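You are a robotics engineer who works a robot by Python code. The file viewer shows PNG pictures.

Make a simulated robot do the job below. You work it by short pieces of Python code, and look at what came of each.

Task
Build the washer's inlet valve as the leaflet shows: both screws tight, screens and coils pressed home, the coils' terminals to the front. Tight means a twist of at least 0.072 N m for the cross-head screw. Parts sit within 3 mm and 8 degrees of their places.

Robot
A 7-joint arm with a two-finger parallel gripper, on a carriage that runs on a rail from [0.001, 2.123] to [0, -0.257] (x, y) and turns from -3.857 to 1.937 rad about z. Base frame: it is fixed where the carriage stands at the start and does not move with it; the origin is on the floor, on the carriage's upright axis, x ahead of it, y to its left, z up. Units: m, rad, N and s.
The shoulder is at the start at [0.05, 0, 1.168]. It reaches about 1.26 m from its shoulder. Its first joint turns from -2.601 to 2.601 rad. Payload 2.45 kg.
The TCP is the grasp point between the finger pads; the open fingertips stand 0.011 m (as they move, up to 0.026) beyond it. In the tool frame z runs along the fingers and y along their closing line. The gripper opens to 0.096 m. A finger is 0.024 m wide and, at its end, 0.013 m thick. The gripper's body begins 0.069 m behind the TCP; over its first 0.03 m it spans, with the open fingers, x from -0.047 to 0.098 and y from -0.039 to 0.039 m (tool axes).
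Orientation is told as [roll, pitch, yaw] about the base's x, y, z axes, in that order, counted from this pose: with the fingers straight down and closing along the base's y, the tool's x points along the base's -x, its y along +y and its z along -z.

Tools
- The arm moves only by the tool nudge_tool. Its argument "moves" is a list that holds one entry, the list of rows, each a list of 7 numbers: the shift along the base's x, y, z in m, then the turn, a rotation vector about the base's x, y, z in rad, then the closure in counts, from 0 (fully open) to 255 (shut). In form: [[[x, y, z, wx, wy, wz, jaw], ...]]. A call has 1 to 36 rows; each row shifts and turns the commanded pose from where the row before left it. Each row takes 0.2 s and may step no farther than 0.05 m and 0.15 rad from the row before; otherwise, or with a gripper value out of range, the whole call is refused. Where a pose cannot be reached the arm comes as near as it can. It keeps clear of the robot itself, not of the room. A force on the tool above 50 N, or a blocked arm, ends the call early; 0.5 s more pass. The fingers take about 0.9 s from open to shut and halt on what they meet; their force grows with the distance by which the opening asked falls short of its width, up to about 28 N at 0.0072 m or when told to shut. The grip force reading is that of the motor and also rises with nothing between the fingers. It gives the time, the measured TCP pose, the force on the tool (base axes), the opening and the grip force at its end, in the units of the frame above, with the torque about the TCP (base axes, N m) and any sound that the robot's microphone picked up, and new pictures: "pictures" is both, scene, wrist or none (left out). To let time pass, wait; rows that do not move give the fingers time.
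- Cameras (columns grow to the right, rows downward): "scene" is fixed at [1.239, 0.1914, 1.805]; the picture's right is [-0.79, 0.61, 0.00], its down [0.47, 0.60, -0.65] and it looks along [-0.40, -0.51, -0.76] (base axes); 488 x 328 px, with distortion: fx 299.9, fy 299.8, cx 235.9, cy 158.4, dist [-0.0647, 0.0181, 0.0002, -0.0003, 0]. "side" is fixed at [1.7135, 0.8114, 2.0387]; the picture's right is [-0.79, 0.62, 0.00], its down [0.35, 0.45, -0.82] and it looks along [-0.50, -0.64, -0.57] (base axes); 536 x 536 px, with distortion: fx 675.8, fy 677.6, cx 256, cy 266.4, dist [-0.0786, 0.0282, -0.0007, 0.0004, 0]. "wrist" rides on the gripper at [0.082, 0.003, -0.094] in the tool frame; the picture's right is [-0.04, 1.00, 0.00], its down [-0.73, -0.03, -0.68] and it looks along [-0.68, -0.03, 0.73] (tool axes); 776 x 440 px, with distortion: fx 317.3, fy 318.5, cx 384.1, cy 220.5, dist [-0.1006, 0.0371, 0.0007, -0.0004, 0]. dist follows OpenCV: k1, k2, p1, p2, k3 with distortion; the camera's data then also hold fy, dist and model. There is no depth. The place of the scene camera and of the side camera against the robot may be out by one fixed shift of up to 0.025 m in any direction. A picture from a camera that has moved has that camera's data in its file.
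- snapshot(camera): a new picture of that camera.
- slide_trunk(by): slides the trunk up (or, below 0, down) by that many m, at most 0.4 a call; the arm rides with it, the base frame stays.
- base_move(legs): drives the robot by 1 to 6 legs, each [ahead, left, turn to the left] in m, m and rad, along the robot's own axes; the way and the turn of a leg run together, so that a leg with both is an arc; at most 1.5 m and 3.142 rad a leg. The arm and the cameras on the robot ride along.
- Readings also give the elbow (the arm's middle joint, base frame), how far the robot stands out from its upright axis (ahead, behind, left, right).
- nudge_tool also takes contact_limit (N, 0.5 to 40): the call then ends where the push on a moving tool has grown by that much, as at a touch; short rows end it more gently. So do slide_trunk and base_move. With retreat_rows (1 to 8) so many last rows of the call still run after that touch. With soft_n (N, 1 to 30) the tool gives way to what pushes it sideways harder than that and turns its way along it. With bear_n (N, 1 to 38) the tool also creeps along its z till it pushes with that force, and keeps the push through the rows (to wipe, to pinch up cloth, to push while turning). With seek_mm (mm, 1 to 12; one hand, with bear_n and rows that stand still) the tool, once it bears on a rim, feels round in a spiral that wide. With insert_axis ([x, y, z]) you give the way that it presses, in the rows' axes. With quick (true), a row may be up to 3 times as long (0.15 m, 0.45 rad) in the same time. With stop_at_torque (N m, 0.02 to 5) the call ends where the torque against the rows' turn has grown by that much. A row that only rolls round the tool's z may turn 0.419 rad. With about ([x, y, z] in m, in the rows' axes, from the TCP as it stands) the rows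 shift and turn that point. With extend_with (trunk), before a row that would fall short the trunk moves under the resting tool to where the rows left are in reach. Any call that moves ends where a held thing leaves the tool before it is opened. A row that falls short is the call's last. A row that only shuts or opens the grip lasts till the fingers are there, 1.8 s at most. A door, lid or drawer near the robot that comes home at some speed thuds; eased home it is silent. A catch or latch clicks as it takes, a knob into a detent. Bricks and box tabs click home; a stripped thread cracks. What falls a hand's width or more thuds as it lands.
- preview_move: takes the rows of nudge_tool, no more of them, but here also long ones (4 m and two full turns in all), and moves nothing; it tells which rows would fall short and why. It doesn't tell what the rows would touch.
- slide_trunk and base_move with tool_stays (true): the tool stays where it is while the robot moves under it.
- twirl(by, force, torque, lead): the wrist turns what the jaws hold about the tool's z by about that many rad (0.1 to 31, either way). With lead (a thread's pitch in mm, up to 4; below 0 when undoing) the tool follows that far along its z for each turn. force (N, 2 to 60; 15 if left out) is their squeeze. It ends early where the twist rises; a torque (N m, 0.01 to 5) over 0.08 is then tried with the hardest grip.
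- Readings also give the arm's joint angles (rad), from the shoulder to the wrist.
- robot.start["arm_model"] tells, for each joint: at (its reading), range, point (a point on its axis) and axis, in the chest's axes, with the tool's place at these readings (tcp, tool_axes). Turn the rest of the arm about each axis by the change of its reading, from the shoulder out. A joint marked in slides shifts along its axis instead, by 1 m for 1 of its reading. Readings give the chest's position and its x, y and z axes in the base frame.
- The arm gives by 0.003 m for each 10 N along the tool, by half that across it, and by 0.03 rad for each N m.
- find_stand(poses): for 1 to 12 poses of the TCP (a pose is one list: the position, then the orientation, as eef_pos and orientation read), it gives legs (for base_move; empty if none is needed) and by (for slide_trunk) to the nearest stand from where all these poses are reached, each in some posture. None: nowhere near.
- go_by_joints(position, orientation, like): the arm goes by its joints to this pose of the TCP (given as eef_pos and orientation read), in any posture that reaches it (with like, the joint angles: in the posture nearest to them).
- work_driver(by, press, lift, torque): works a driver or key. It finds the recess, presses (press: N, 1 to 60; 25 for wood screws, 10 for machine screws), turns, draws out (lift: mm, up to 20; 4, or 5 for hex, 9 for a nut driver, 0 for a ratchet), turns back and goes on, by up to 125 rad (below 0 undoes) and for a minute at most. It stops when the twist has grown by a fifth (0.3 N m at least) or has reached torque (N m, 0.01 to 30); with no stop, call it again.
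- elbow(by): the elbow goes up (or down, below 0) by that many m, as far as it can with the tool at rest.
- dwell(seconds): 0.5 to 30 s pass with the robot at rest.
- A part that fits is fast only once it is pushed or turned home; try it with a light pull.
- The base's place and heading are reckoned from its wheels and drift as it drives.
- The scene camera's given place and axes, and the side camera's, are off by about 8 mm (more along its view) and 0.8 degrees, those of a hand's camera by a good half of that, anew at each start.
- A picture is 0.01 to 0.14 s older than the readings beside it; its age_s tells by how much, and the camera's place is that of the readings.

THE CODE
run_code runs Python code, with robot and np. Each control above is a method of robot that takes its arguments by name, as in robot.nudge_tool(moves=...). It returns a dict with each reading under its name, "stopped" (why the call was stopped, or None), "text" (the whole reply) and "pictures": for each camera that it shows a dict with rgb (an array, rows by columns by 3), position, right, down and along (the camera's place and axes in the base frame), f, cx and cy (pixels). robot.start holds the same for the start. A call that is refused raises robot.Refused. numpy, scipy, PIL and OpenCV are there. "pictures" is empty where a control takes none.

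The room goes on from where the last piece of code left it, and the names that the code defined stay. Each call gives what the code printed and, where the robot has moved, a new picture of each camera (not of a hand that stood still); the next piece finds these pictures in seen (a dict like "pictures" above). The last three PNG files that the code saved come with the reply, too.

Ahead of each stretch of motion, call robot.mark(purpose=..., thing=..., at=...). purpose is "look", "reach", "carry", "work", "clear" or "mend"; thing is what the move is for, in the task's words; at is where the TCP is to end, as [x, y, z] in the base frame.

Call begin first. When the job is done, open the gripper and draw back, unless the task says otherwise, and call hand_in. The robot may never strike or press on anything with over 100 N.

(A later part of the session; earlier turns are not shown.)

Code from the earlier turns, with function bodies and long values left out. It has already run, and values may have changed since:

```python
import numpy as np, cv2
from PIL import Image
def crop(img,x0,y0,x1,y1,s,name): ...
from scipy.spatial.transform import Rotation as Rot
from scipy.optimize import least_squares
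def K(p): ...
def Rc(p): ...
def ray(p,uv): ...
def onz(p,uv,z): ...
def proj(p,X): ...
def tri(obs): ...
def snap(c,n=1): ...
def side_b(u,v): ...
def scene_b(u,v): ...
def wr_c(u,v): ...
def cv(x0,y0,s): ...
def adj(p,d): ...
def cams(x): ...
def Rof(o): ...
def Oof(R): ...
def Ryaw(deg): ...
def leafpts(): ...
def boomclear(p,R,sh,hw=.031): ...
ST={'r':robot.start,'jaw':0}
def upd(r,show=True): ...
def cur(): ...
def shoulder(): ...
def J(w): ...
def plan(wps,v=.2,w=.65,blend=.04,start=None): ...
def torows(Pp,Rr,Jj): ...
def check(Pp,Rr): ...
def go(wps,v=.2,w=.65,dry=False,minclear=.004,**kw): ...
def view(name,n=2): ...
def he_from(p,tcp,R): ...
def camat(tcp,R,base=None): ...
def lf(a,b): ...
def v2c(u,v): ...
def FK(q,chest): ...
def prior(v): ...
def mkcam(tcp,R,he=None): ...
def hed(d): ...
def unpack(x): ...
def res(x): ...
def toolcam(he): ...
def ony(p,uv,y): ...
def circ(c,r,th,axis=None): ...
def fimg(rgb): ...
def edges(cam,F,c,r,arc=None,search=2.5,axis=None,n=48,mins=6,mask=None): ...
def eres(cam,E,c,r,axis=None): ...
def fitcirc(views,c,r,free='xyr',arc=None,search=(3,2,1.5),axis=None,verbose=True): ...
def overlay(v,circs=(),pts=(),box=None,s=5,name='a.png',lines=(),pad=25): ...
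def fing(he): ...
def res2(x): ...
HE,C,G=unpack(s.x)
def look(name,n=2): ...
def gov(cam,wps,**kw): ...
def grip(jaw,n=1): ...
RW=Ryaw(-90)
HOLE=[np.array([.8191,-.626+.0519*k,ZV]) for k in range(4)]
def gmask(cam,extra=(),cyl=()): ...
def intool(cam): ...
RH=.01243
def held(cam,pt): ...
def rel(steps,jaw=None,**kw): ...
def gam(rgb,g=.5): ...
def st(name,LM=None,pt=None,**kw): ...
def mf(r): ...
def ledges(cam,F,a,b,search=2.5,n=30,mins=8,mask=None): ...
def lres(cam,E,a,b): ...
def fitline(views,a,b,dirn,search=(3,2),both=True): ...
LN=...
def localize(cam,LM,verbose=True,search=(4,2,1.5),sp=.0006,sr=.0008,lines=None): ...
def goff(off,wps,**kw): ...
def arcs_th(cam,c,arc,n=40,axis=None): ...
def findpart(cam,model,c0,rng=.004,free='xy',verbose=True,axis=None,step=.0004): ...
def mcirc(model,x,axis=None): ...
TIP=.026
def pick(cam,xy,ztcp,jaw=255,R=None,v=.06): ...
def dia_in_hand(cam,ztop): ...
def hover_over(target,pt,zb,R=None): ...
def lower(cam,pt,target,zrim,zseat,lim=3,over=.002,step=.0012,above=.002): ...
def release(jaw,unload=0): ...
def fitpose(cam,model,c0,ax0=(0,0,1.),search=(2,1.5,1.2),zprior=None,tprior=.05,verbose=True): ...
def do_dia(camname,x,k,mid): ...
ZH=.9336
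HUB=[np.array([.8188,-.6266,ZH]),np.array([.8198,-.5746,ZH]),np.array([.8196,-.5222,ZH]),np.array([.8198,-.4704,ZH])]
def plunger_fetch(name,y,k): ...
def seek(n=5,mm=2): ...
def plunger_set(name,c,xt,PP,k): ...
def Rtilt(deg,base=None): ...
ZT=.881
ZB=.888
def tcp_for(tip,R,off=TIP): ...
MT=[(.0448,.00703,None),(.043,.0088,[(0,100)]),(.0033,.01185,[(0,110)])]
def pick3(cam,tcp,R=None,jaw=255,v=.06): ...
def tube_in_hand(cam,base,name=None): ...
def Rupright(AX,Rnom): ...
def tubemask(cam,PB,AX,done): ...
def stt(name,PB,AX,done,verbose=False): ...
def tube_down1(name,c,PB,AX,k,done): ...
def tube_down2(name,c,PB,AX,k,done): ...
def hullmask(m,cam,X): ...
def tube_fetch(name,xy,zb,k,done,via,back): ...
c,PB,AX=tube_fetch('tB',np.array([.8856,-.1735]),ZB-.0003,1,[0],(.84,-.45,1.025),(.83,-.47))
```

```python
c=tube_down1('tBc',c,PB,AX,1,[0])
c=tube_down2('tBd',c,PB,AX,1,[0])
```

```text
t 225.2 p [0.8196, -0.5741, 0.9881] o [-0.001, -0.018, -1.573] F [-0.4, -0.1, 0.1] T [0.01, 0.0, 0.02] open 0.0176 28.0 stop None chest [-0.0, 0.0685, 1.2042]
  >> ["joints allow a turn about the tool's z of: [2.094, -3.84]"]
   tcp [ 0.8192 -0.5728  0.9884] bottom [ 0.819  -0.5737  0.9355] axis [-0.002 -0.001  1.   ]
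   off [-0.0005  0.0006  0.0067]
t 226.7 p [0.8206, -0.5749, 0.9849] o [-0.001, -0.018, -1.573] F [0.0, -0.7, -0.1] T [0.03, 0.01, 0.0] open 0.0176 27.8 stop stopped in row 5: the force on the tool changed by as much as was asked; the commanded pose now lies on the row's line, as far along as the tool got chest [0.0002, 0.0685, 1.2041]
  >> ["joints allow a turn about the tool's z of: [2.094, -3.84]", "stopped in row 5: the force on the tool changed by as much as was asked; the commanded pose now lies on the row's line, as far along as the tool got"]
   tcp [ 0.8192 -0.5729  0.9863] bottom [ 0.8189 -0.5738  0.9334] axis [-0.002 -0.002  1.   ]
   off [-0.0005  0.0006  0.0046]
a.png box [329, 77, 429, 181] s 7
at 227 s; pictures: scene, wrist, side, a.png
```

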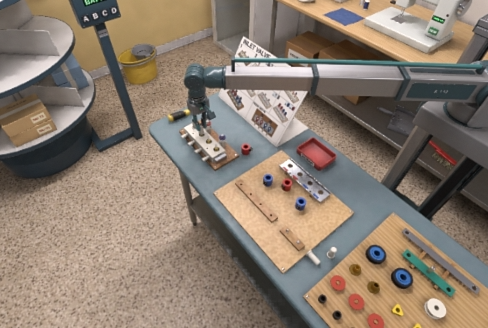

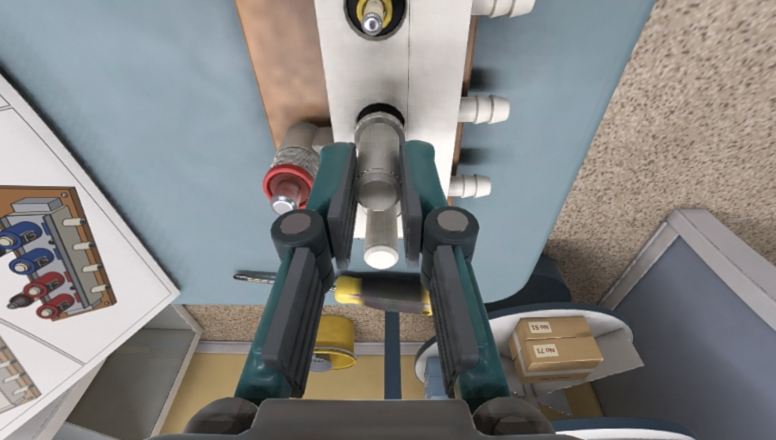

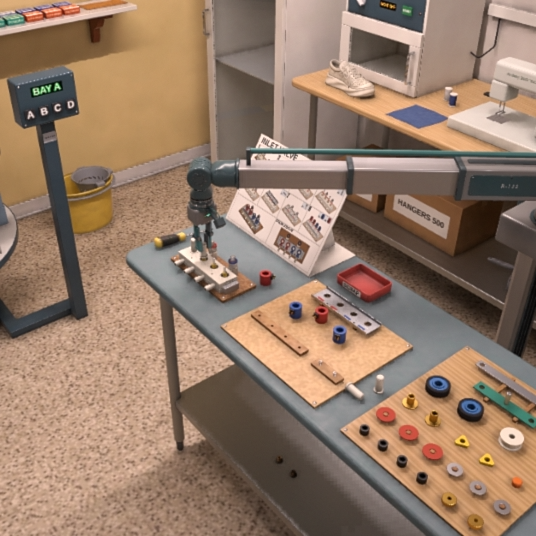

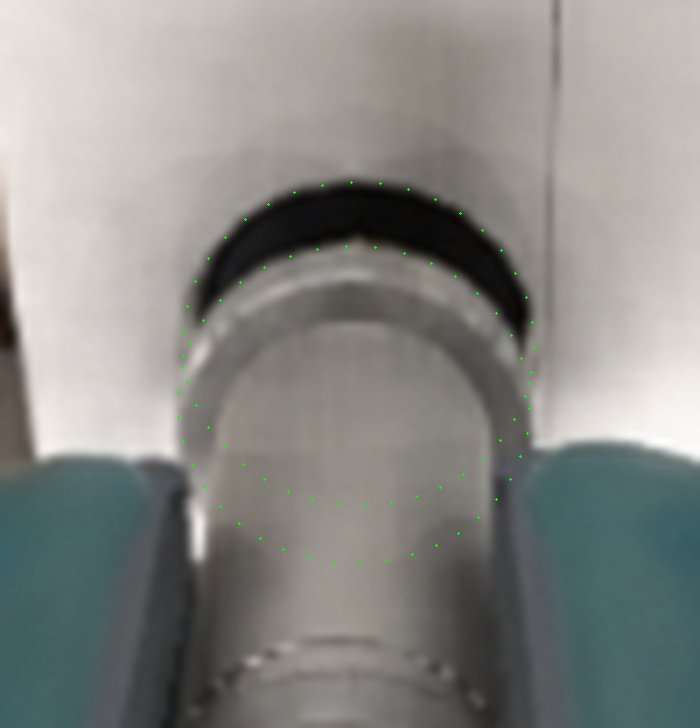

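```python
r=rel([((.0006,-.0008,.0003),1),((0,0,-.016),9)],contact_limit=5)
c=stt('tBe',PB,AX,[0]); c['mask']=None; overlay(c,[(held(c,PB),.01185),(HOLE[1],RH)],s=7,pad=25)
```

```text
t 229.0 p [0.8203, -0.5747, 0.9767] o [-0.001, -0.018, -1.573] F [0.2, -1.4, 0.4] T [-0.01, -0.03, -0.03] open 0.0176 27.3 stop stopped in row 9: the force on the tool changed by as much as was asked; the commanded pose now lies on the row's line, as far along as the tool got chest [-0.0001, 0.0686, 1.2041]
  >> ["joints allow a turn about the tool's z of: [2.094, -3.84]", "stopped in row 9: the force on the tool changed by as much as was asked; the commanded pose now lies on the row's line, as far along as the tool got"]
   tcp [ 0.8202 -0.5738  0.9779] bottom [ 0.82   -0.5747  0.925 ] axis [-0.002 -0.002  1.   ]
a.png box [326, 83, 429, 181] s 7
at 229 s; pictures: scene, wrist, side, a.png
```

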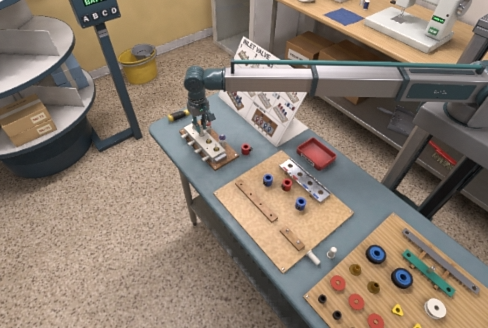

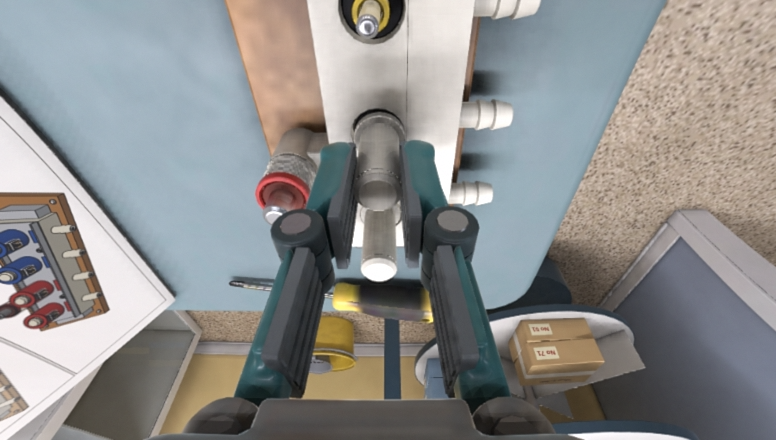

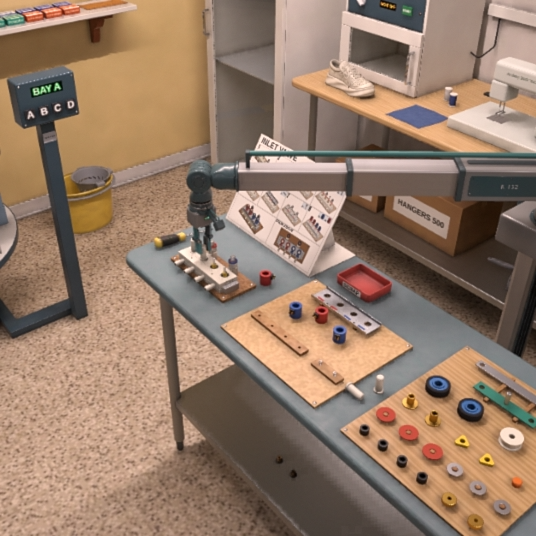

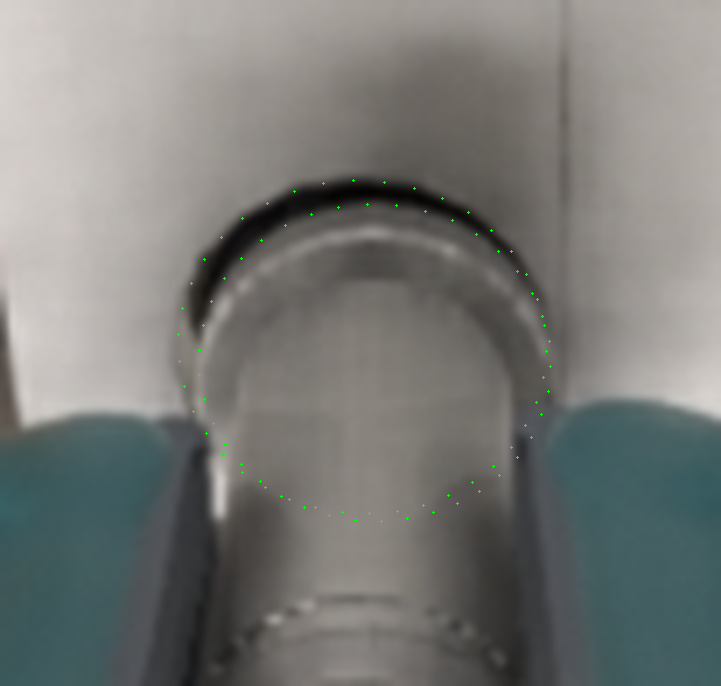

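```python
r=rel([((-.0012,.0009,-.001),3),((0,0,-.006),4)],contact_limit=6)
c=stt('tBf',PB,AX,[0]); c['mask']=None; overlay(c,[(held(c,PB),.01185),(HOLE[1],RH)],s=7,pad=25)
```

```text
t 230.6 p [0.8199, -0.5747, 0.9725] o [-0.001, -0.018, -1.573] F [0.9, 0.3, 2.0] T [0.02, -0.01, 0.0] open 0.0176 28.0 stop None chest [-0.0, 0.0686, 1.2042]
  >> ["joints allow a turn about the tool's z of: [2.094, -3.84]"]
   tcp [ 0.8194 -0.5731  0.9726] bottom [ 0.8192 -0.5739  0.9197] axis [-0.002 -0.002  1.   ]
a.png box [326, 86, 430, 188] s 7
at 231 s; pictures: scene, wrist, side, a.png
```

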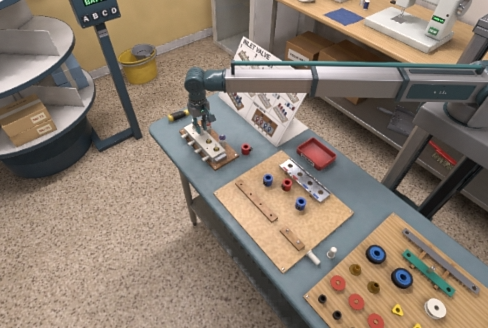

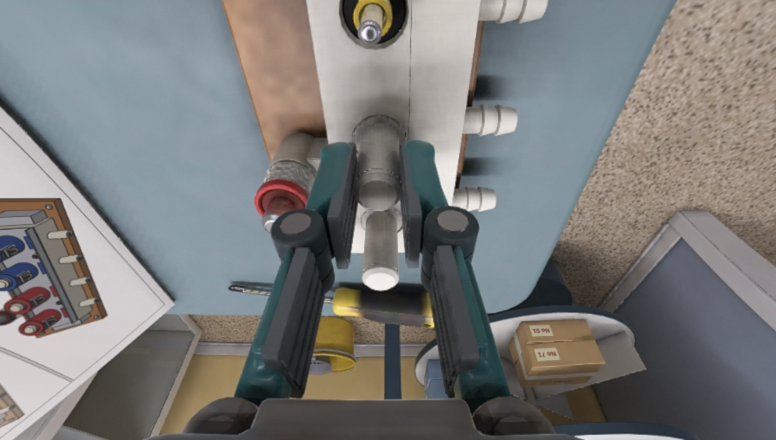

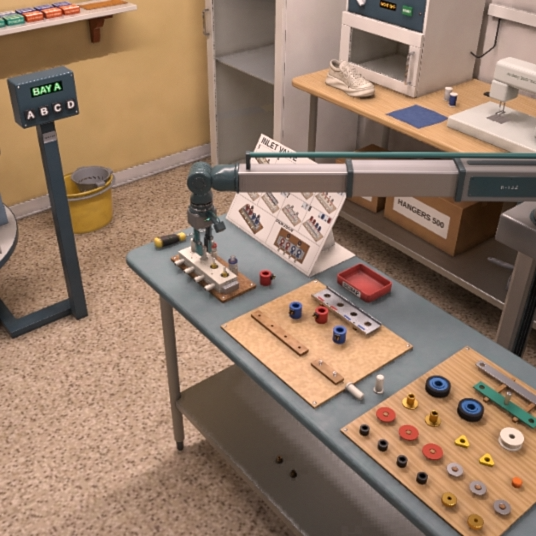

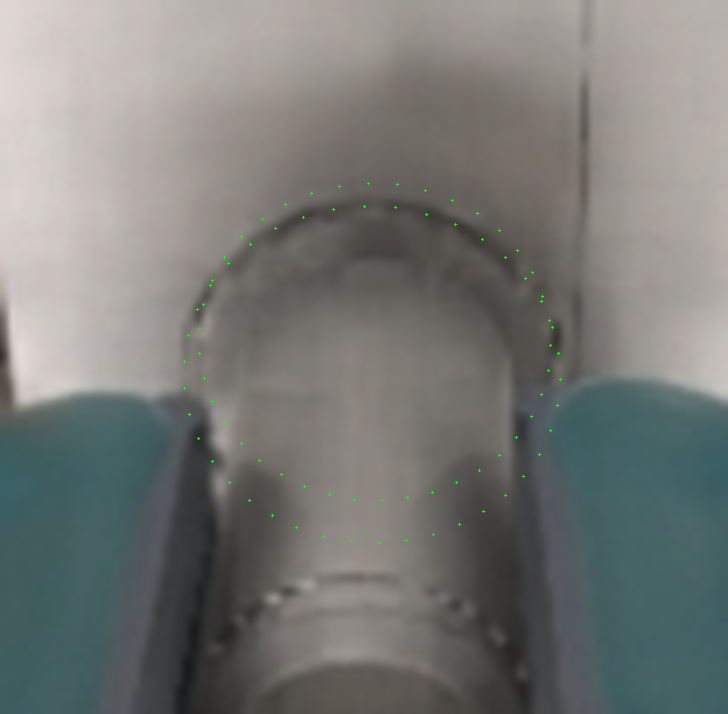

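```python
v=C['d4']; v['mask']=None; b=onz(v,(92,105),ZT+.004); print(b); bC=findpart(v,MT,[b[0],b[1],ZT],rng=.004)
MTH=[(.0448,.00703,None),(.043,.0088,[(0,55)]),(.0038,.01185,[(0,60)]),(.0038,.0088,[(0,60)])]
c,PB,AX=tube_fetch('tC',bC[:2],ZT-.0003,2,[0,1],(.82,-.42,1.025),(.815,-.42))
```

```text
[0.77776301 0.08888237 0.885     ]
  part [0.7773 0.0882 0.881 ] score 7.5 n [33, 22, 29] med [-0.07, 0.12, -0.12]
t 231.4 p [0.8197, -0.5745, 0.9722] o [-0.001, -0.018, -1.573] F [0.1, -0.6, -0.3] T [0.03, -0.02, 0.0] open 0.0296 0.0 stop None chest [-0.0, 0.0686, 1.2041]
  >> ["joints allow a turn about the tool's z of: [2.094, -3.84]"]
t 236.3 p [0.7783, 0.0885, 0.9691] o [-0.001, -0.001, -1.572] F [0.9, 0.6, 1.0] T [-0.02, -0.01, 0.0] open 0.0354 0.1 stop None chest [-0.0, 0.0685, 1.2042]
  >> ["joints allow a turn about the tool's z of: [1.396, -4.538]"]
  part [0.7752 0.0866 0.8807] score 7.0 n [32, 27, 29] med [-0.2, -0.08, 0.22]
  part [0.7753 0.0874 0.8825] score 7.1 n [39, 27, 29] med [-0.01, 0.03, -0.07]
b.png box [338, 76, 411, 179] s 6
t 238.2 p [0.7728, 0.0855, 0.9339] o [-0.001, -0.001, -1.57] F [-0.1, -0.5, 0.6] T [0.02, 0.0, -0.01] open 0.0175 27.4 stop None chest [-0.0001, 0.0685, 1.2042]
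  >> ['mean force: [0.02, -0.05, 0.02]', "joints allow a turn about the tool's z of: [1.396, -4.538]"]
  tube in hand [ 0.0007 -0.0002  0.0531] axis [-0.015 -0.    -1.   ] tilt [0.015 0.001] n [65, 23, 24, 13] [-0.21, 0.21, 0.18, -0.39]
c.png box [338, 98, 419, 223] s 7
t 242.8 p [0.8205, -0.5205, 1.0122] o [0.001, -0.011, -1.571] F [0.3, -0.2, -0.7] T [0.03, -0.02, 0.0] open 0.0175 27.9 stop None chest [-0.0, 0.0685, 1.2042]
  >> ["joints allow a turn about the tool's z of: [2.094, -3.84]"]
  loc d [-0.26 -0.14  0.46  0.09  0.    0.28] n [4, 0, 31, 12, 0, 16, 11, 11, 0, 2] med [0.69, None, 0.09, 0.12, None, 0.31, 0.17, 0.11, None, 0.13] tcp [ 0.8204 -0.5206  1.0134]
   tcp [ 0.8204 -0.5206  1.0134] bottom [ 0.8203 -0.5205  0.9603] axis [-0.001 -0.003  1.   ]
at 243 s; pictures: scene, wrist, side, b.png, c.png
```

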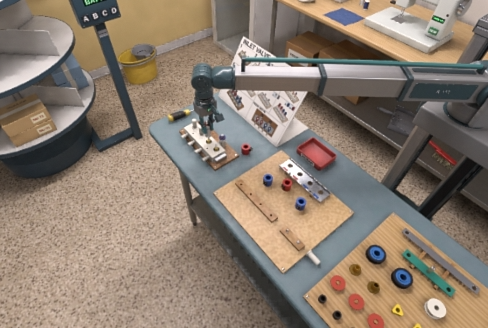

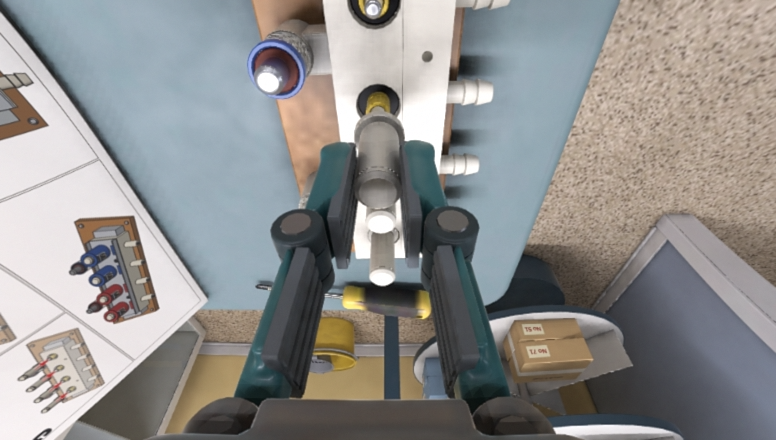

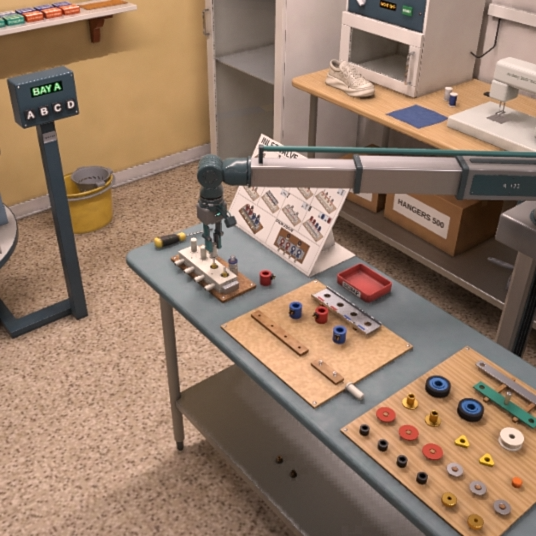

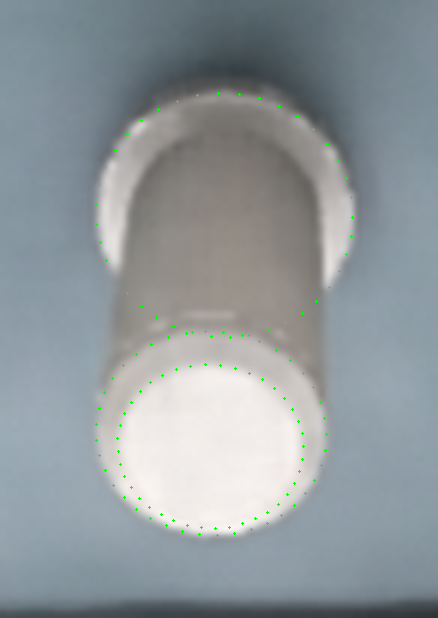

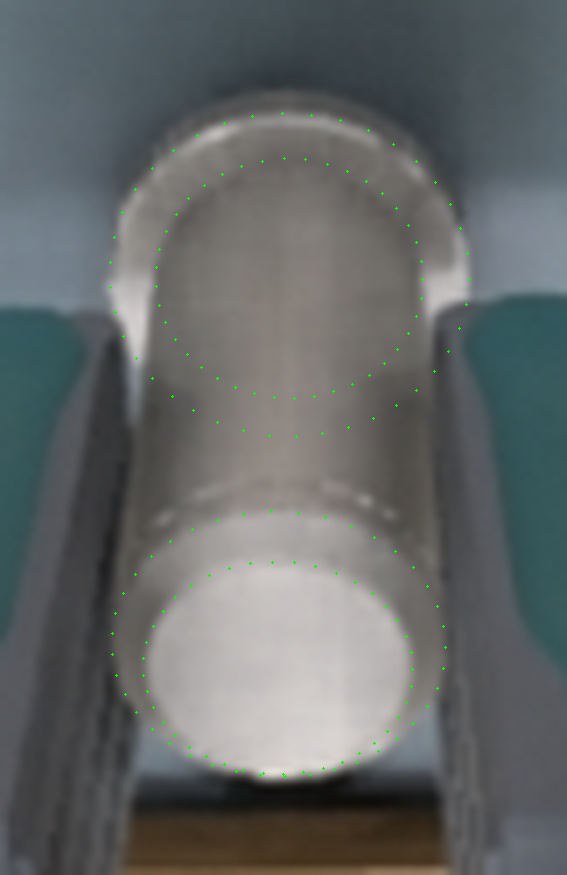

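```python
HOLEC=[HOLE[0]+[-.0003,0,0],HOLE[1]+[.0001,0,0],HOLE[2]+[.0002,0,0],HOLE[3]+[.0003,0,0]]
def tube_finish(name,c,PB,AX,k,done):
    for i in range(2):
        b=held(c,PB)
        if b[2]<.9212: break
        tgt=HUB[k] if b[2]>.93 else HOLEC[k]; d=(tgt-b)[:2]; n=np.linalg.norm(d); d=d*(n+.0004)/n
        print('caught at',b.round(4),'slide',d.round(4))
        rem=b[2]-.9185
        r=rel([((d[0],d[1],-.001),2),((0,0,-rem),int(np.ceil(rem/.0018)))],contact_limit=6)
        c=stt(name+str(i),PB,AX,done)
    c['mask']=None; overlay(c,[(held(c,PB),.01185),(HOLE[k],RH)],s=7,pad=25); return c
HUB[2]=np.array([.8190,-.5225,ZH])
c=tube_down1('tCc',c,PB,AX,2,[0,1])
c=tube_down2('tCd',c,PB,AX,2,[0,1])
c=tube_finish('tCe',c,PB,AX,2,[0,1])
```

```text
t 244.5 p [0.8206, -0.5235, 0.9891] o [0.001, -0.011, -1.571] F [-0.4, -0.4, -0.3] T [0.01, 0.0, -0.02] open 0.0175 28.1 stop None chest [-0.0, 0.0685, 1.2042]
  >> ["joints allow a turn about the tool's z of: [2.094, -3.84]"]
   tcp [ 0.8197 -0.5227  0.9896] bottom [ 0.8195 -0.5226  0.9365] axis [-0.001 -0.004  1.   ]
   off [ 0.0005 -0.0003  0.0077]
t 246.6 p [0.8191, -0.5228, 0.9781] o [0.001, -0.011, -1.571] F [1.1, -0.9, 0.0] T [-0.04, 0.01, -0.02] open 0.0175 27.9 stop stopped in row 8: the force on the tool changed by as much as was asked; the commanded pose now lies on the row's line, as far along as the tool got chest [-0.0001, 0.0686, 1.2041]
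  >> ["joints allow a turn about the tool's z of: [2.094, -3.84]", "stopped in row 8: the force on the tool changed by as much as was asked; the commanded pose now lies on the row's line, as far along as the tool got"]
   tcp [ 0.8186 -0.5212  0.9786] bottom [ 0.8184 -0.5211  0.9255] axis [-0.    -0.004  1.   ]
   off [-0.0006  0.0012 -0.0033]
a.png box [328, 84, 431, 181] s 7
caught at [ 0.8184 -0.5211  0.9255] slide [ 0.0011 -0.0014]
t 248.1 p [0.82, -0.5229, 0.9743] o [0.001, -0.006, -1.572] F [-0.3, 3.1, 5.9] T [0.2, -0.02, -0.01] open 0.0175 27.7 stop None chest [-0.0004, 0.0691, 1.2043]
  >> ["joints allow a turn about the tool's z of: [2.094, -3.84]"]
   tcp [ 0.82   -0.5224  0.9737] bottom [ 0.8198 -0.522   0.9206] axis [-0.001 -0.009  1.   ]
a.png box [325, 84, 429, 185] s 7
at 248 s; pictures: scene, wrist, side, a.png
```

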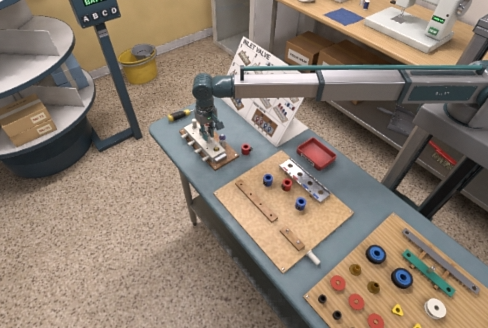

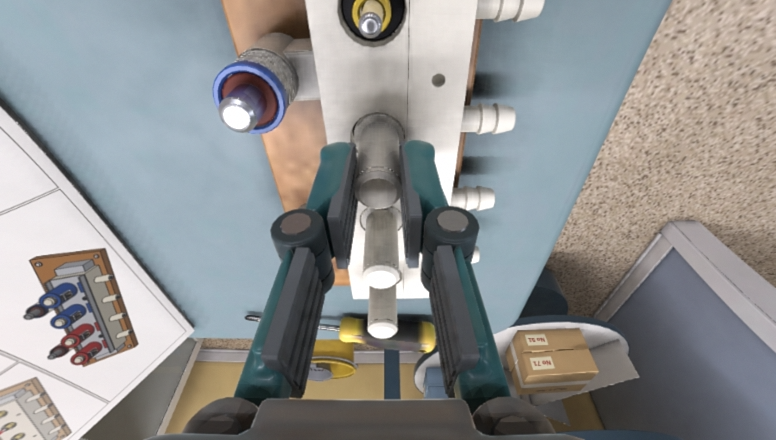

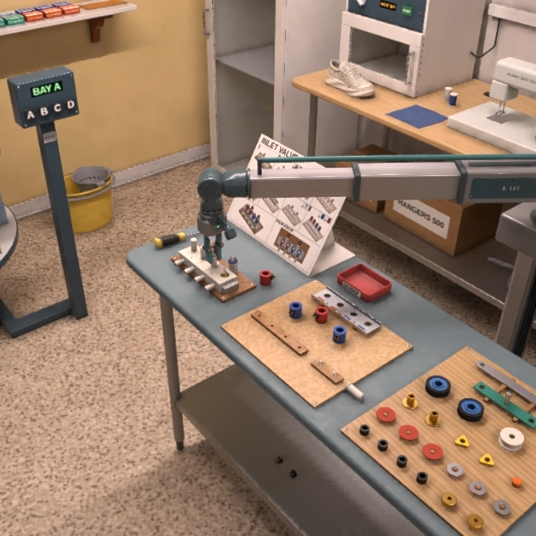

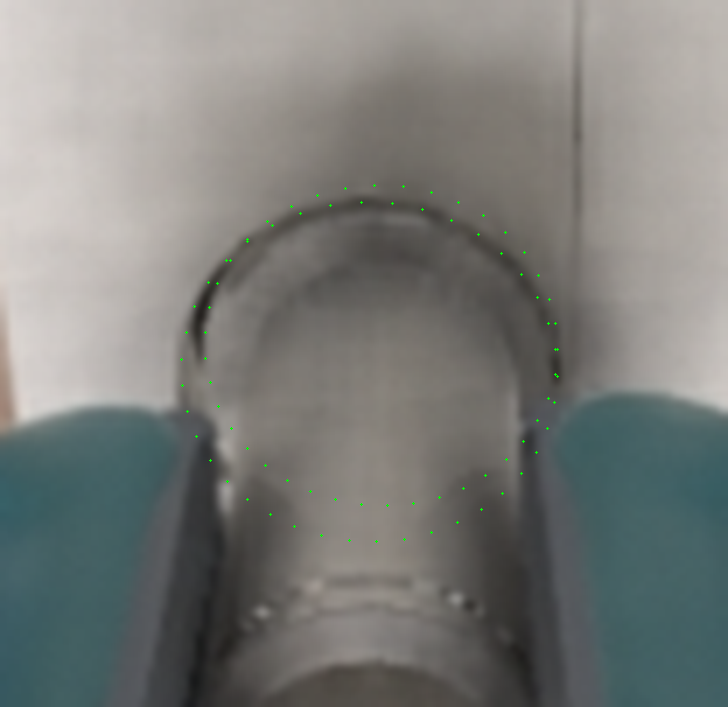

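```python
ims=[]
for k in ['d4','tC','tCa']:
    v=C[k]; v['mask']=None; uv=proj(v,[.83,.062,.892])[0].astype(int); ims.append(overlay(v,[],box=[uv[0]-50,max(0,uv[1]-70),uv[0]+50,max(0,uv[1]-70)+140],s=5,name=None)); print(k,uv)
Image.fromarray(gam(np.hstack(ims),.8)).save('a.png')
```

```text
d4 [203 154]
tC [470 156]
tCa [494 189]
at 248 s; pictures: a.png
```

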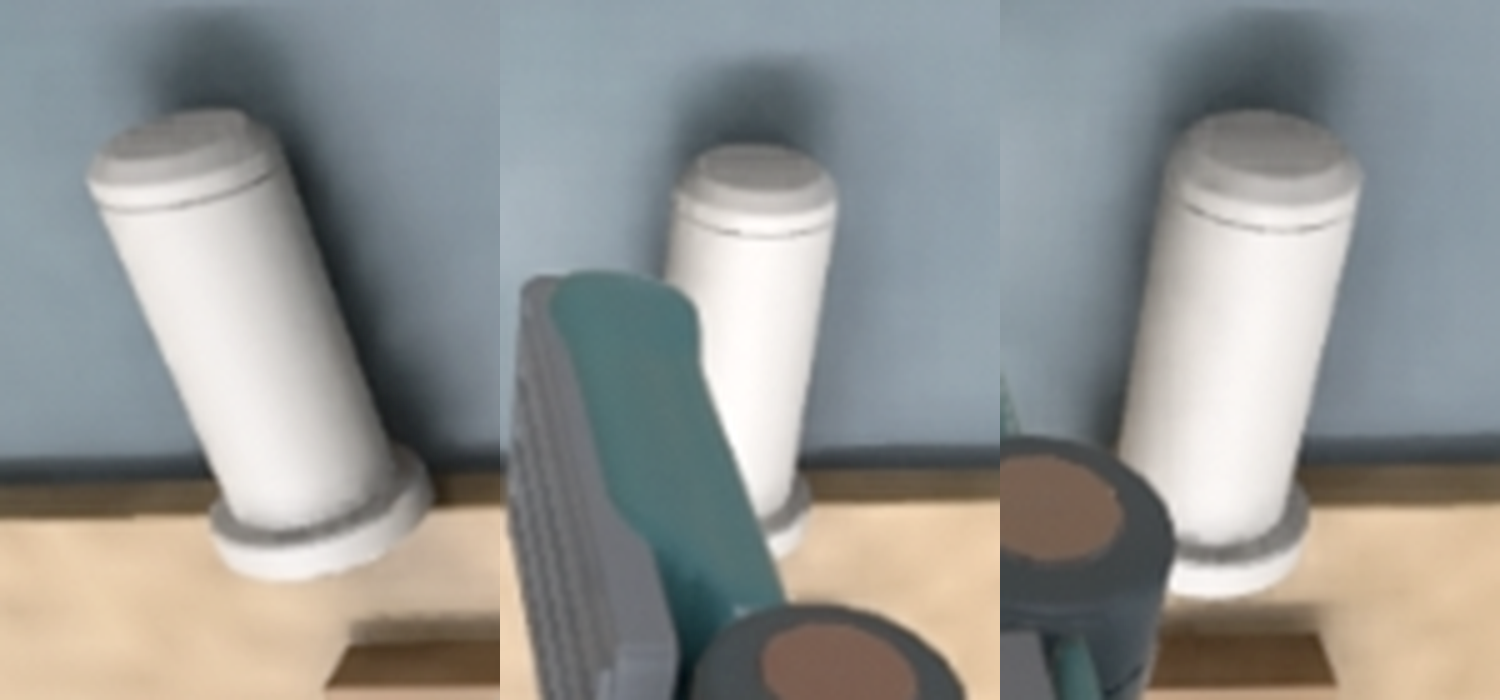

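```python
def sil(cam,b,a,r,s0,s1):
    v=b-cam['position']; v=v-(v@a)*a; d=np.linalg.norm(v); n=v/d; sd=np.cross(a,n); k=r/d
    return [(b+s0*a+r*(sg*sd*np.sqrt(1-k*k)-n*k),b+s1*a+r*(sg*sd*np.sqrt(1-k*k)-n*k)) for sg in(-1,1)]
def fitcyl(views,b0,a0,circs,sils,search=(4,2.5,1.5),pri=None,verbose=True):
    b0=np.array(b0,float); a0=np.array(a0,float); a0/=np.linalg.norm(a0); u=np.cross(a0,[1,0,0] if abs(a0[0])<.8 else [0,1,0]); u/=np.linalg.norm(u); w=np.cross(a0,u)
    def P(x): a=a0+x[3]*u+x[4]*w; return b0+x[:3],a/np.linalg.norm(a)
    x=np.zeros(5)
    for sr in search:
        b,a=P(x); EC=[[edges(v,v['F'],b+m[0]*a,m[1],m[2],min(sr,2.5),a,mask=v.get('mask')) for m in circs] for v in views]
        ES=[[[ledges(v,v['F'],*l,sr,n=20,mask=v.get('mask')) for l in sil(v,b,a,*s_)] for s_ in sils] for v in views]
        def f(x):
            b,a=P(x); r=[]
            for v,ec,es in zip(views,EC,ES):
                r+=[eres(v,E,b+m[0]*a,m[1],a)/.4 for E,m in zip(ec,circs)]
                for s_,e2 in zip(sils,es): r+=[lres(v,E,*l)/.4 for E,l in zip(e2,sil(v,b,a,*s_))]
            if pri: r.append(np.array(pri(b,a)))
            return np.concatenate(r)
        s=least_squares(f,x,x_scale=[.001]*3+[.03]*2,loss='cauchy',f_scale=1.5); x=s.x
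    b,a=P(x)
    if verbose: print('  cyl',b.round(4),'axis',a.round(3),'n',len(s.fun),'med %.2f'%(np.median(np.abs(s.fun))*.4))
    return b,a
cvk=lambda k,i,u,v: cv(proj(C[k],[.83,.062,.892])[0].astype(int)[0]-50,max(0,proj(C[k],[.83,.062,.892])[0].astype(int)[1]-70),5)(u-500*i,v)
top,e=tri([(C['d4'],cvk('d4',0,178,137)),(C['tC'],cvk('tC',1,756,167)),(C['tCa'],cvk('tCa',2,1264,143))]); print(top,e)
fl,e=tri([(C['d4'],cvk('d4',0,320,510)),(C['tCa'],cvk('tCa',2,1212,520))]); print(fl,e)
for k in ['d4','tC','tCa']: gmask(C[k])
CL=[(.0448,.00703,None),(0,.01185,[(0,80)]),(.004,.01185,[(0,70)])]; SL=[(.0088,.012,.04)]
a0=(top-fl)/np.linalg.norm(top-fl)
bL,aL=fitcyl([C['d4'],C['tC'],C['tCa']],top-.0448*a0,a0,CL,SL)
print('top',bL+.0448*aL)
ims=[overlay(C[k],mcirc(CL,bL,aL),lines=sil(C[k],bL,aL,*SL[0]),s=5,pad=12,name=None) for k in ['d4','tC','tCa']]
H_=max(i.shape[0] for i in ims); Image.fromarray(np.hstack([np.pad(i,((0,H_-i.shape[0]),(0,0),(0,0))) for i in ims])).save('a.png')
```

```text
[0.82822467 0.08333909 0.88710941] [array([0.1, 1.5]), array([-0. , -0.5]), array([ 0.3, -0.9])]
[0.82959859 0.0415718  0.89301022] [array([-0.2,  1.5]), array([ 0.2, -1.6])]
  cyl [0.8288 0.0386 0.8901] axis [-0.007  0.999 -0.052] n 207 med 0.32
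top [0.82844923 0.08336176 0.8877239 ]
at 248 s; pictures: a.png
```

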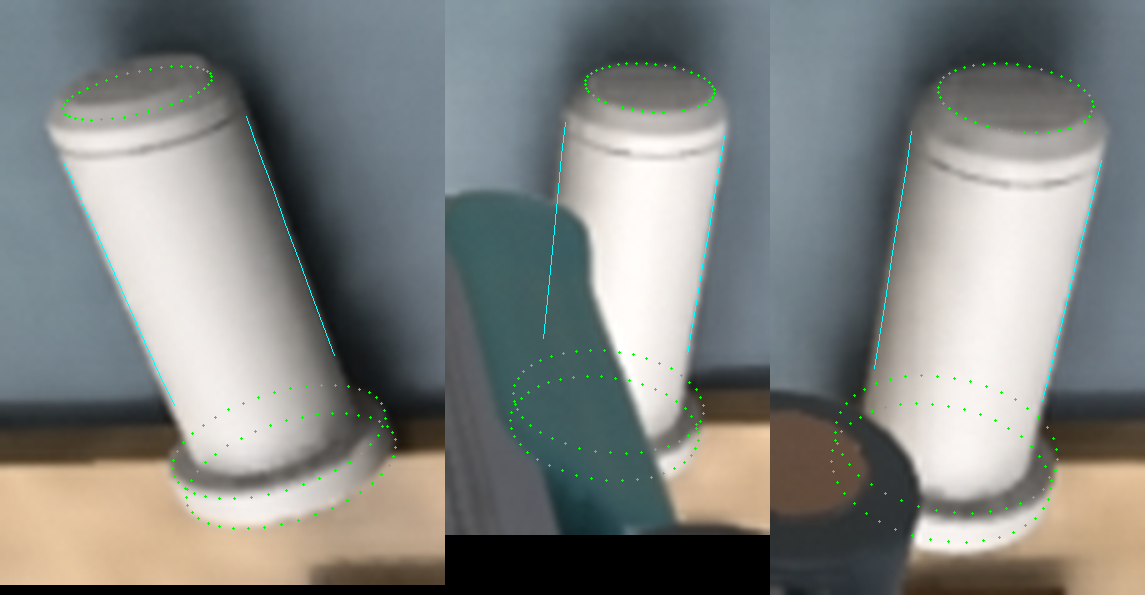

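```python
Rg=Rtilt(46,Ryaw(90))
robot.mark(purpose='clear',thing='tube',at=[.82,-.522,1.015])
r=rel([((-.0004,.0008,.002),1),((0,0,0),1,175)])
tipG=np.array([.829,.063,.8915])
robot.mark(purpose='reach',thing='tube',at=list(map(float,tcp_for(tipG,Rg))))
p=cur()[0]
wps=[(p+[0,0,.04],RW,None,.12),((.825,-.43,1.03),Ryaw(-65),170),((.829,-.17,1.02),Rtilt(20,Ryaw(15)),170),(tcp_for(tipG+[0,0,.06],Rg),Rg,170),(tcp_for(tipG+[0,0,.028],Rg),Rg,None,.08)]
go(wps,dry=True); go(wps,w=.7)
print(ST['r']['joint angles'])
c=look('tL'); gmask(c)
b0=np.array([.829,.040,.8929]); a0=np.array([-.007,.997,-.071])
CL2=[(.0448,.00703,[(0,70)]),(0,.01185,[(0,70)]),(.004,.01185,[(0,70)]),(.043,.0088,[(0,70)])]
bL,aL=fitcyl([c],b0,a0,CL2,SL,search=(5,3,1.5),pri=lambda b,a:[(b[2]-.8929)/.0005,(a[2]+.071)/.005])
overlay(c,mcirc(CL2,bL,aL),lines=sil(c,bL,aL,*SL[0]),s=7,pad=20)
```

```text
t 248.9 p [0.8196, -0.5233, 0.974] o [-0.003, -0.013, -1.572] F [-0.9, 0.7, 0.0] T [0.01, 0.01, 0.0] open 0.0298 0.1 stop None chest [-0.0, 0.0686, 1.2041]
  >> ["joints allow a turn about the tool's z of: [2.094, -3.84]"]
31 rows; boom (0.0667, 0.9703, 0.7955) every row is in reach
t 255.3 p [0.8297, 0.0808, 0.9358] o [0.009, 0.797, 1.578] F [0.1, 0.8, -0.4] T [0.03, 0.02, 0.01] open 0.0313 0.1 stop None chest [-0.0, 0.0685, 1.2042]
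  >> ["joints allow a turn about the tool's z of: [4.189, -1.571]"]
[-0.211, 1.424, 0.173, 0.175, -0.775, -1.623, -1.323]
  cyl [0.8287 0.0393 0.8927] axis [-0.002  0.998 -0.069] n 116 med 0.16
a.png box [338, 103, 426, 242] s 7
at 255 s; pictures: scene, wrist, side, a.png
```

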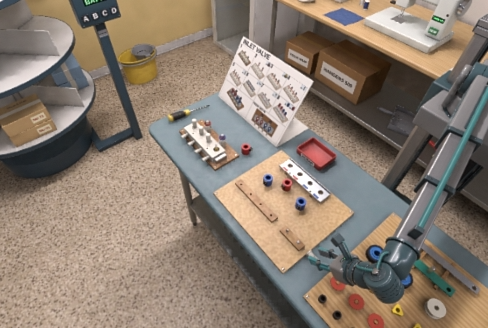

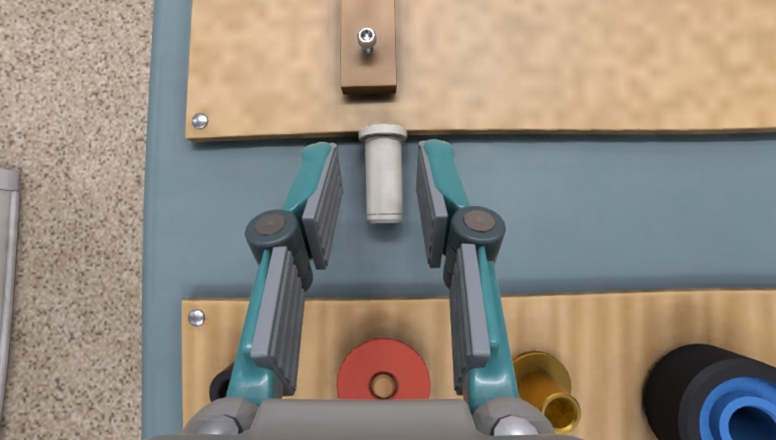

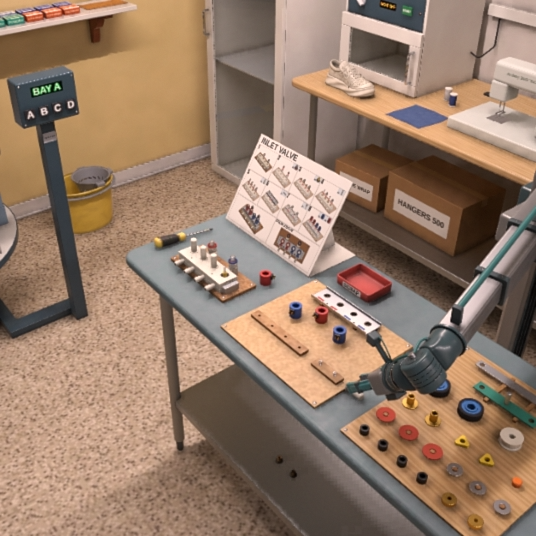

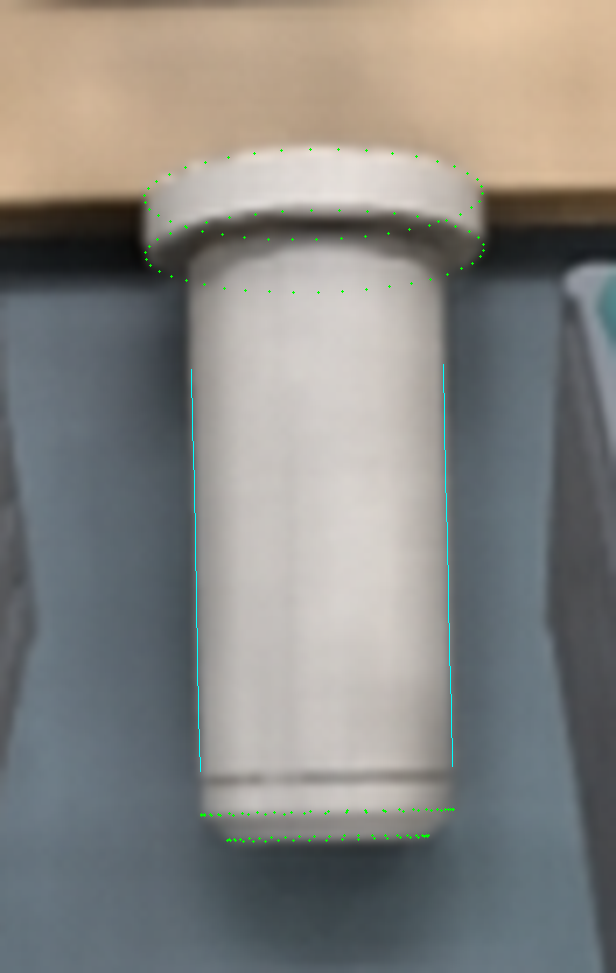

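```python
c=C['tL']; tip=bL+.022*aL+[0,0,.0008]; d=tcp_for(tip,c['R'],.0255)-c['tcp']; print(d)
r=rel([((d[0],d[1],d[2]+.008),4),((0,0,-.008),4)],contact_limit=3)
c=look('tL1'); gmask(c); b1,a1=fitcyl([c],bL,aL,CL2,SL,search=(3,2,1.5),pri=lambda b,a:[(b[2]-.8929)/.002,(a[2]+.071)/.005]); print('in tool',(c['R'].T@(b1+.022*a1-c['tcp'])).round(4))
if r['stopped'] is None:
    r=grip(255); c=look('tL2'); t=intool(c)
    PB=c['R'].T@(b1-c['tcp']); PB[1]=0; AX=c['R'].T@a1; AX[1]=0
    CL3=[(.0448,.00703,[(0,70)]),(0,.01185,[(0,80)]),(.004,.01185,[(0,70)]),(.043,.0088,[(0,60)])]
    PB2,AX2=fitcyl([t],PB,AX,CL3,[(.0088,.006,.012)],search=(3,2,1.5),pri=lambda b,a:list((b-PB)/.0007)+list((a-AX)/.02)); print(PB.round(4),AX.round(3))
    overlay(t,mcirc(CL3,PB2,AX2),lines=sil(t,PB2,AX2,.0088,.006,.04),s=6,pad=25)
```

```text
[-0.0015144  -0.0019586  -0.02575985]
t 257.3 p [0.828, 0.0803, 0.9095] o [0.009, 0.797, 1.578] F [-0.4, 1.7, 0.2] T [0.03, 0.0, 0.0] open 0.0313 0.0 stop None chest [-0.0, 0.0685, 1.2042]
  >> ["joints allow a turn about the tool's z of: [4.189, -1.571]"]
  cyl [0.8285 0.0397 0.8924] axis [-0.005  0.998 -0.068] n 108 med 0.14
in tool [-0.0004 -0.0007  0.0269]
t 258.0 p [0.8281, 0.0803, 0.9094] o [0.009, 0.797, 1.578] F [0.3, -0.9, 0.5] T [0.01, 0.01, -0.01] open 0.0179 27.9 stop None chest [-0.0, 0.0685, 1.2042]
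  >> ['mean force: [0.24, -0.36, -0.06]', "joints allow a turn about the tool's z of: [4.189, -1.571]"]
  cyl [ 0.016  -0.      0.0414] axis [-0.728 -0.007 -0.686] n 116 med 0.09
[0.0162 0.     0.0415] [-0.746  0.    -0.666]
a.png box [323, 77, 431, 247] s 6
at 258 s; pictures: scene, wrist, side, a.png
```

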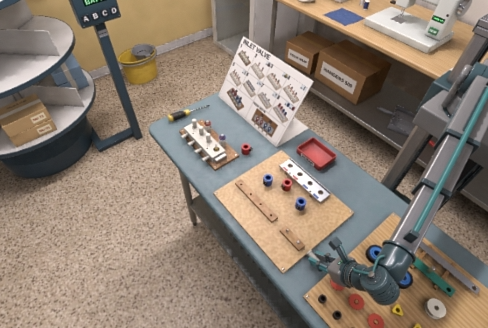

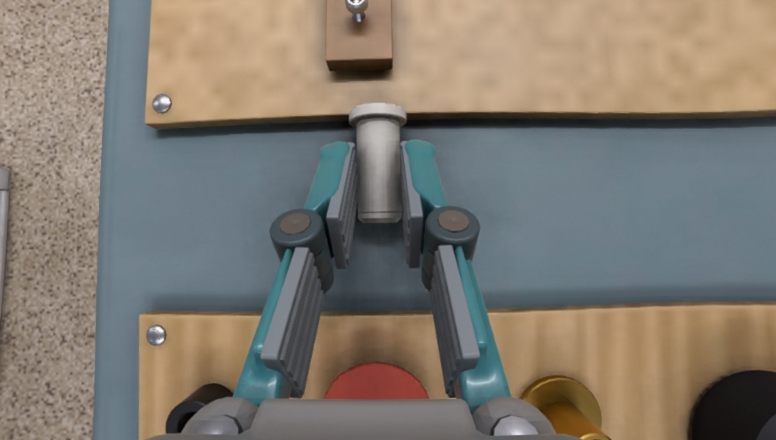

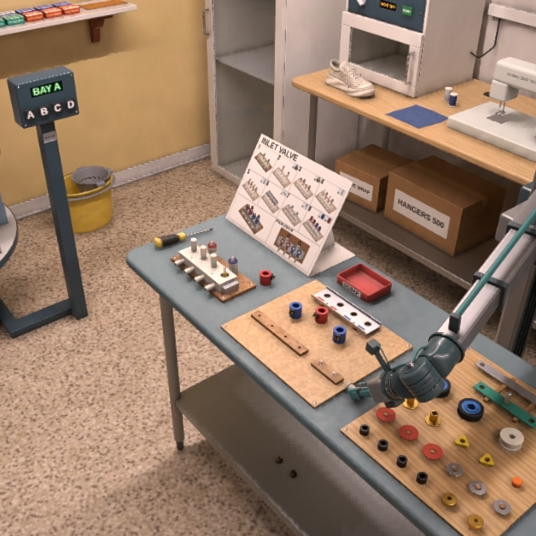

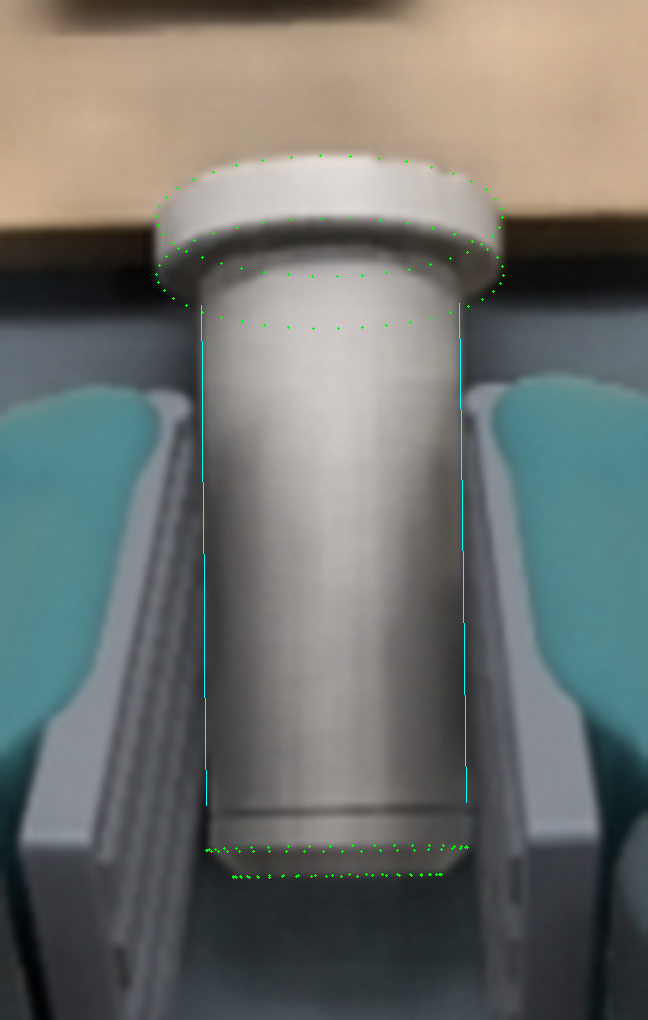

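```python
AX=np.array([-.74,-.003,-.673]); AX/=np.linalg.norm(AX); PB=np.array([.0161,0,.0414])
Rt=Rupright(AX,Rtilt(47.7)); print(Rot.from_matrix(Rt@Rtilt(47.7).T).as_rotvec())
robot.mark(purpose='carry',thing='tube',at=list(map(float,hover_over(HOLE[3],PB,.92,Rt))))
p,R=cur(); rz=lambda a: R@Rot.from_rotvec([0,0,np.radians(a)]).as_matrix()
wps=[(p+[0,.002,.02],None,None,.08),(p+[0,-.01,.08],rz(15),None),((.828,-.06,1.03),rz(70),None),((.824,-.22,1.035),rz(130),None),(hover_over([.82,-.40],PB,.98,Rt),Rt,None),(hover_over(HUB[3],PB,.975,Rt),Rt,None),(hover_over(HUB[3],PB,.960,Rt),Rt,None,.07)]
go(wps,dry=True); go(wps,w=.7)
c=stt('tLb',PB,AX,[0,1,2],True); t=intool(c)
PB2,AX2=fitcyl([t],PB,AX,CL3,[(.0088,.006,.012)],search=(3,2,1.5),pri=lambda b,a:list((b-PB)/.0007)+list((a-AX)/.02))
c['mask']=None; overlay(c,[(held(c,PB),.01185),(HOLE[3],RH),(HUB[3],.00625),(HUB[3]+[0,0,.02],.0035)],lines=LN,box=[260,0,500,260],s=5)
```

```text
[-2.57464217e-04  2.99919786e-03 -2.01435327e-20]
30 rows; boom (0.178, 0.8517, 0.7782) every row is in reach
t 264.2 p [0.8198, -0.452, 0.9994] o [-0.004, -0.828, -1.57] F [0.0, -0.8, -0.2] T [0.02, 0.01, -0.03] open 0.0179 27.9 stop None chest [-0.0, 0.0686, 1.2042]
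  >> ["joints allow a turn about the tool's z of: [1.571, -4.189]"]
  loc d [-0.58  0.89 -1.05  1.62 -0.14  0.67] n [0, 0, 13, 37, 16, 16, 16, 27, 0, 0] med [None, None, 0.62, 0.08, 0.22, 0.18, 0.12, 0.07, None, None] tcp [ 0.8191 -0.4501  0.999 ]
   tcp [ 0.8191 -0.4501  0.999 ] bottom [ 0.8189 -0.4695  0.9591] axis [-0.    -0.008  1.   ]
  cyl [ 0.0158 -0.      0.0417] axis [-0.731 -0.013 -0.682] n 115 med 0.26
a.png box [260, 0, 500, 260] s 5
at 264 s; pictures: scene, wrist, side, a.png
```

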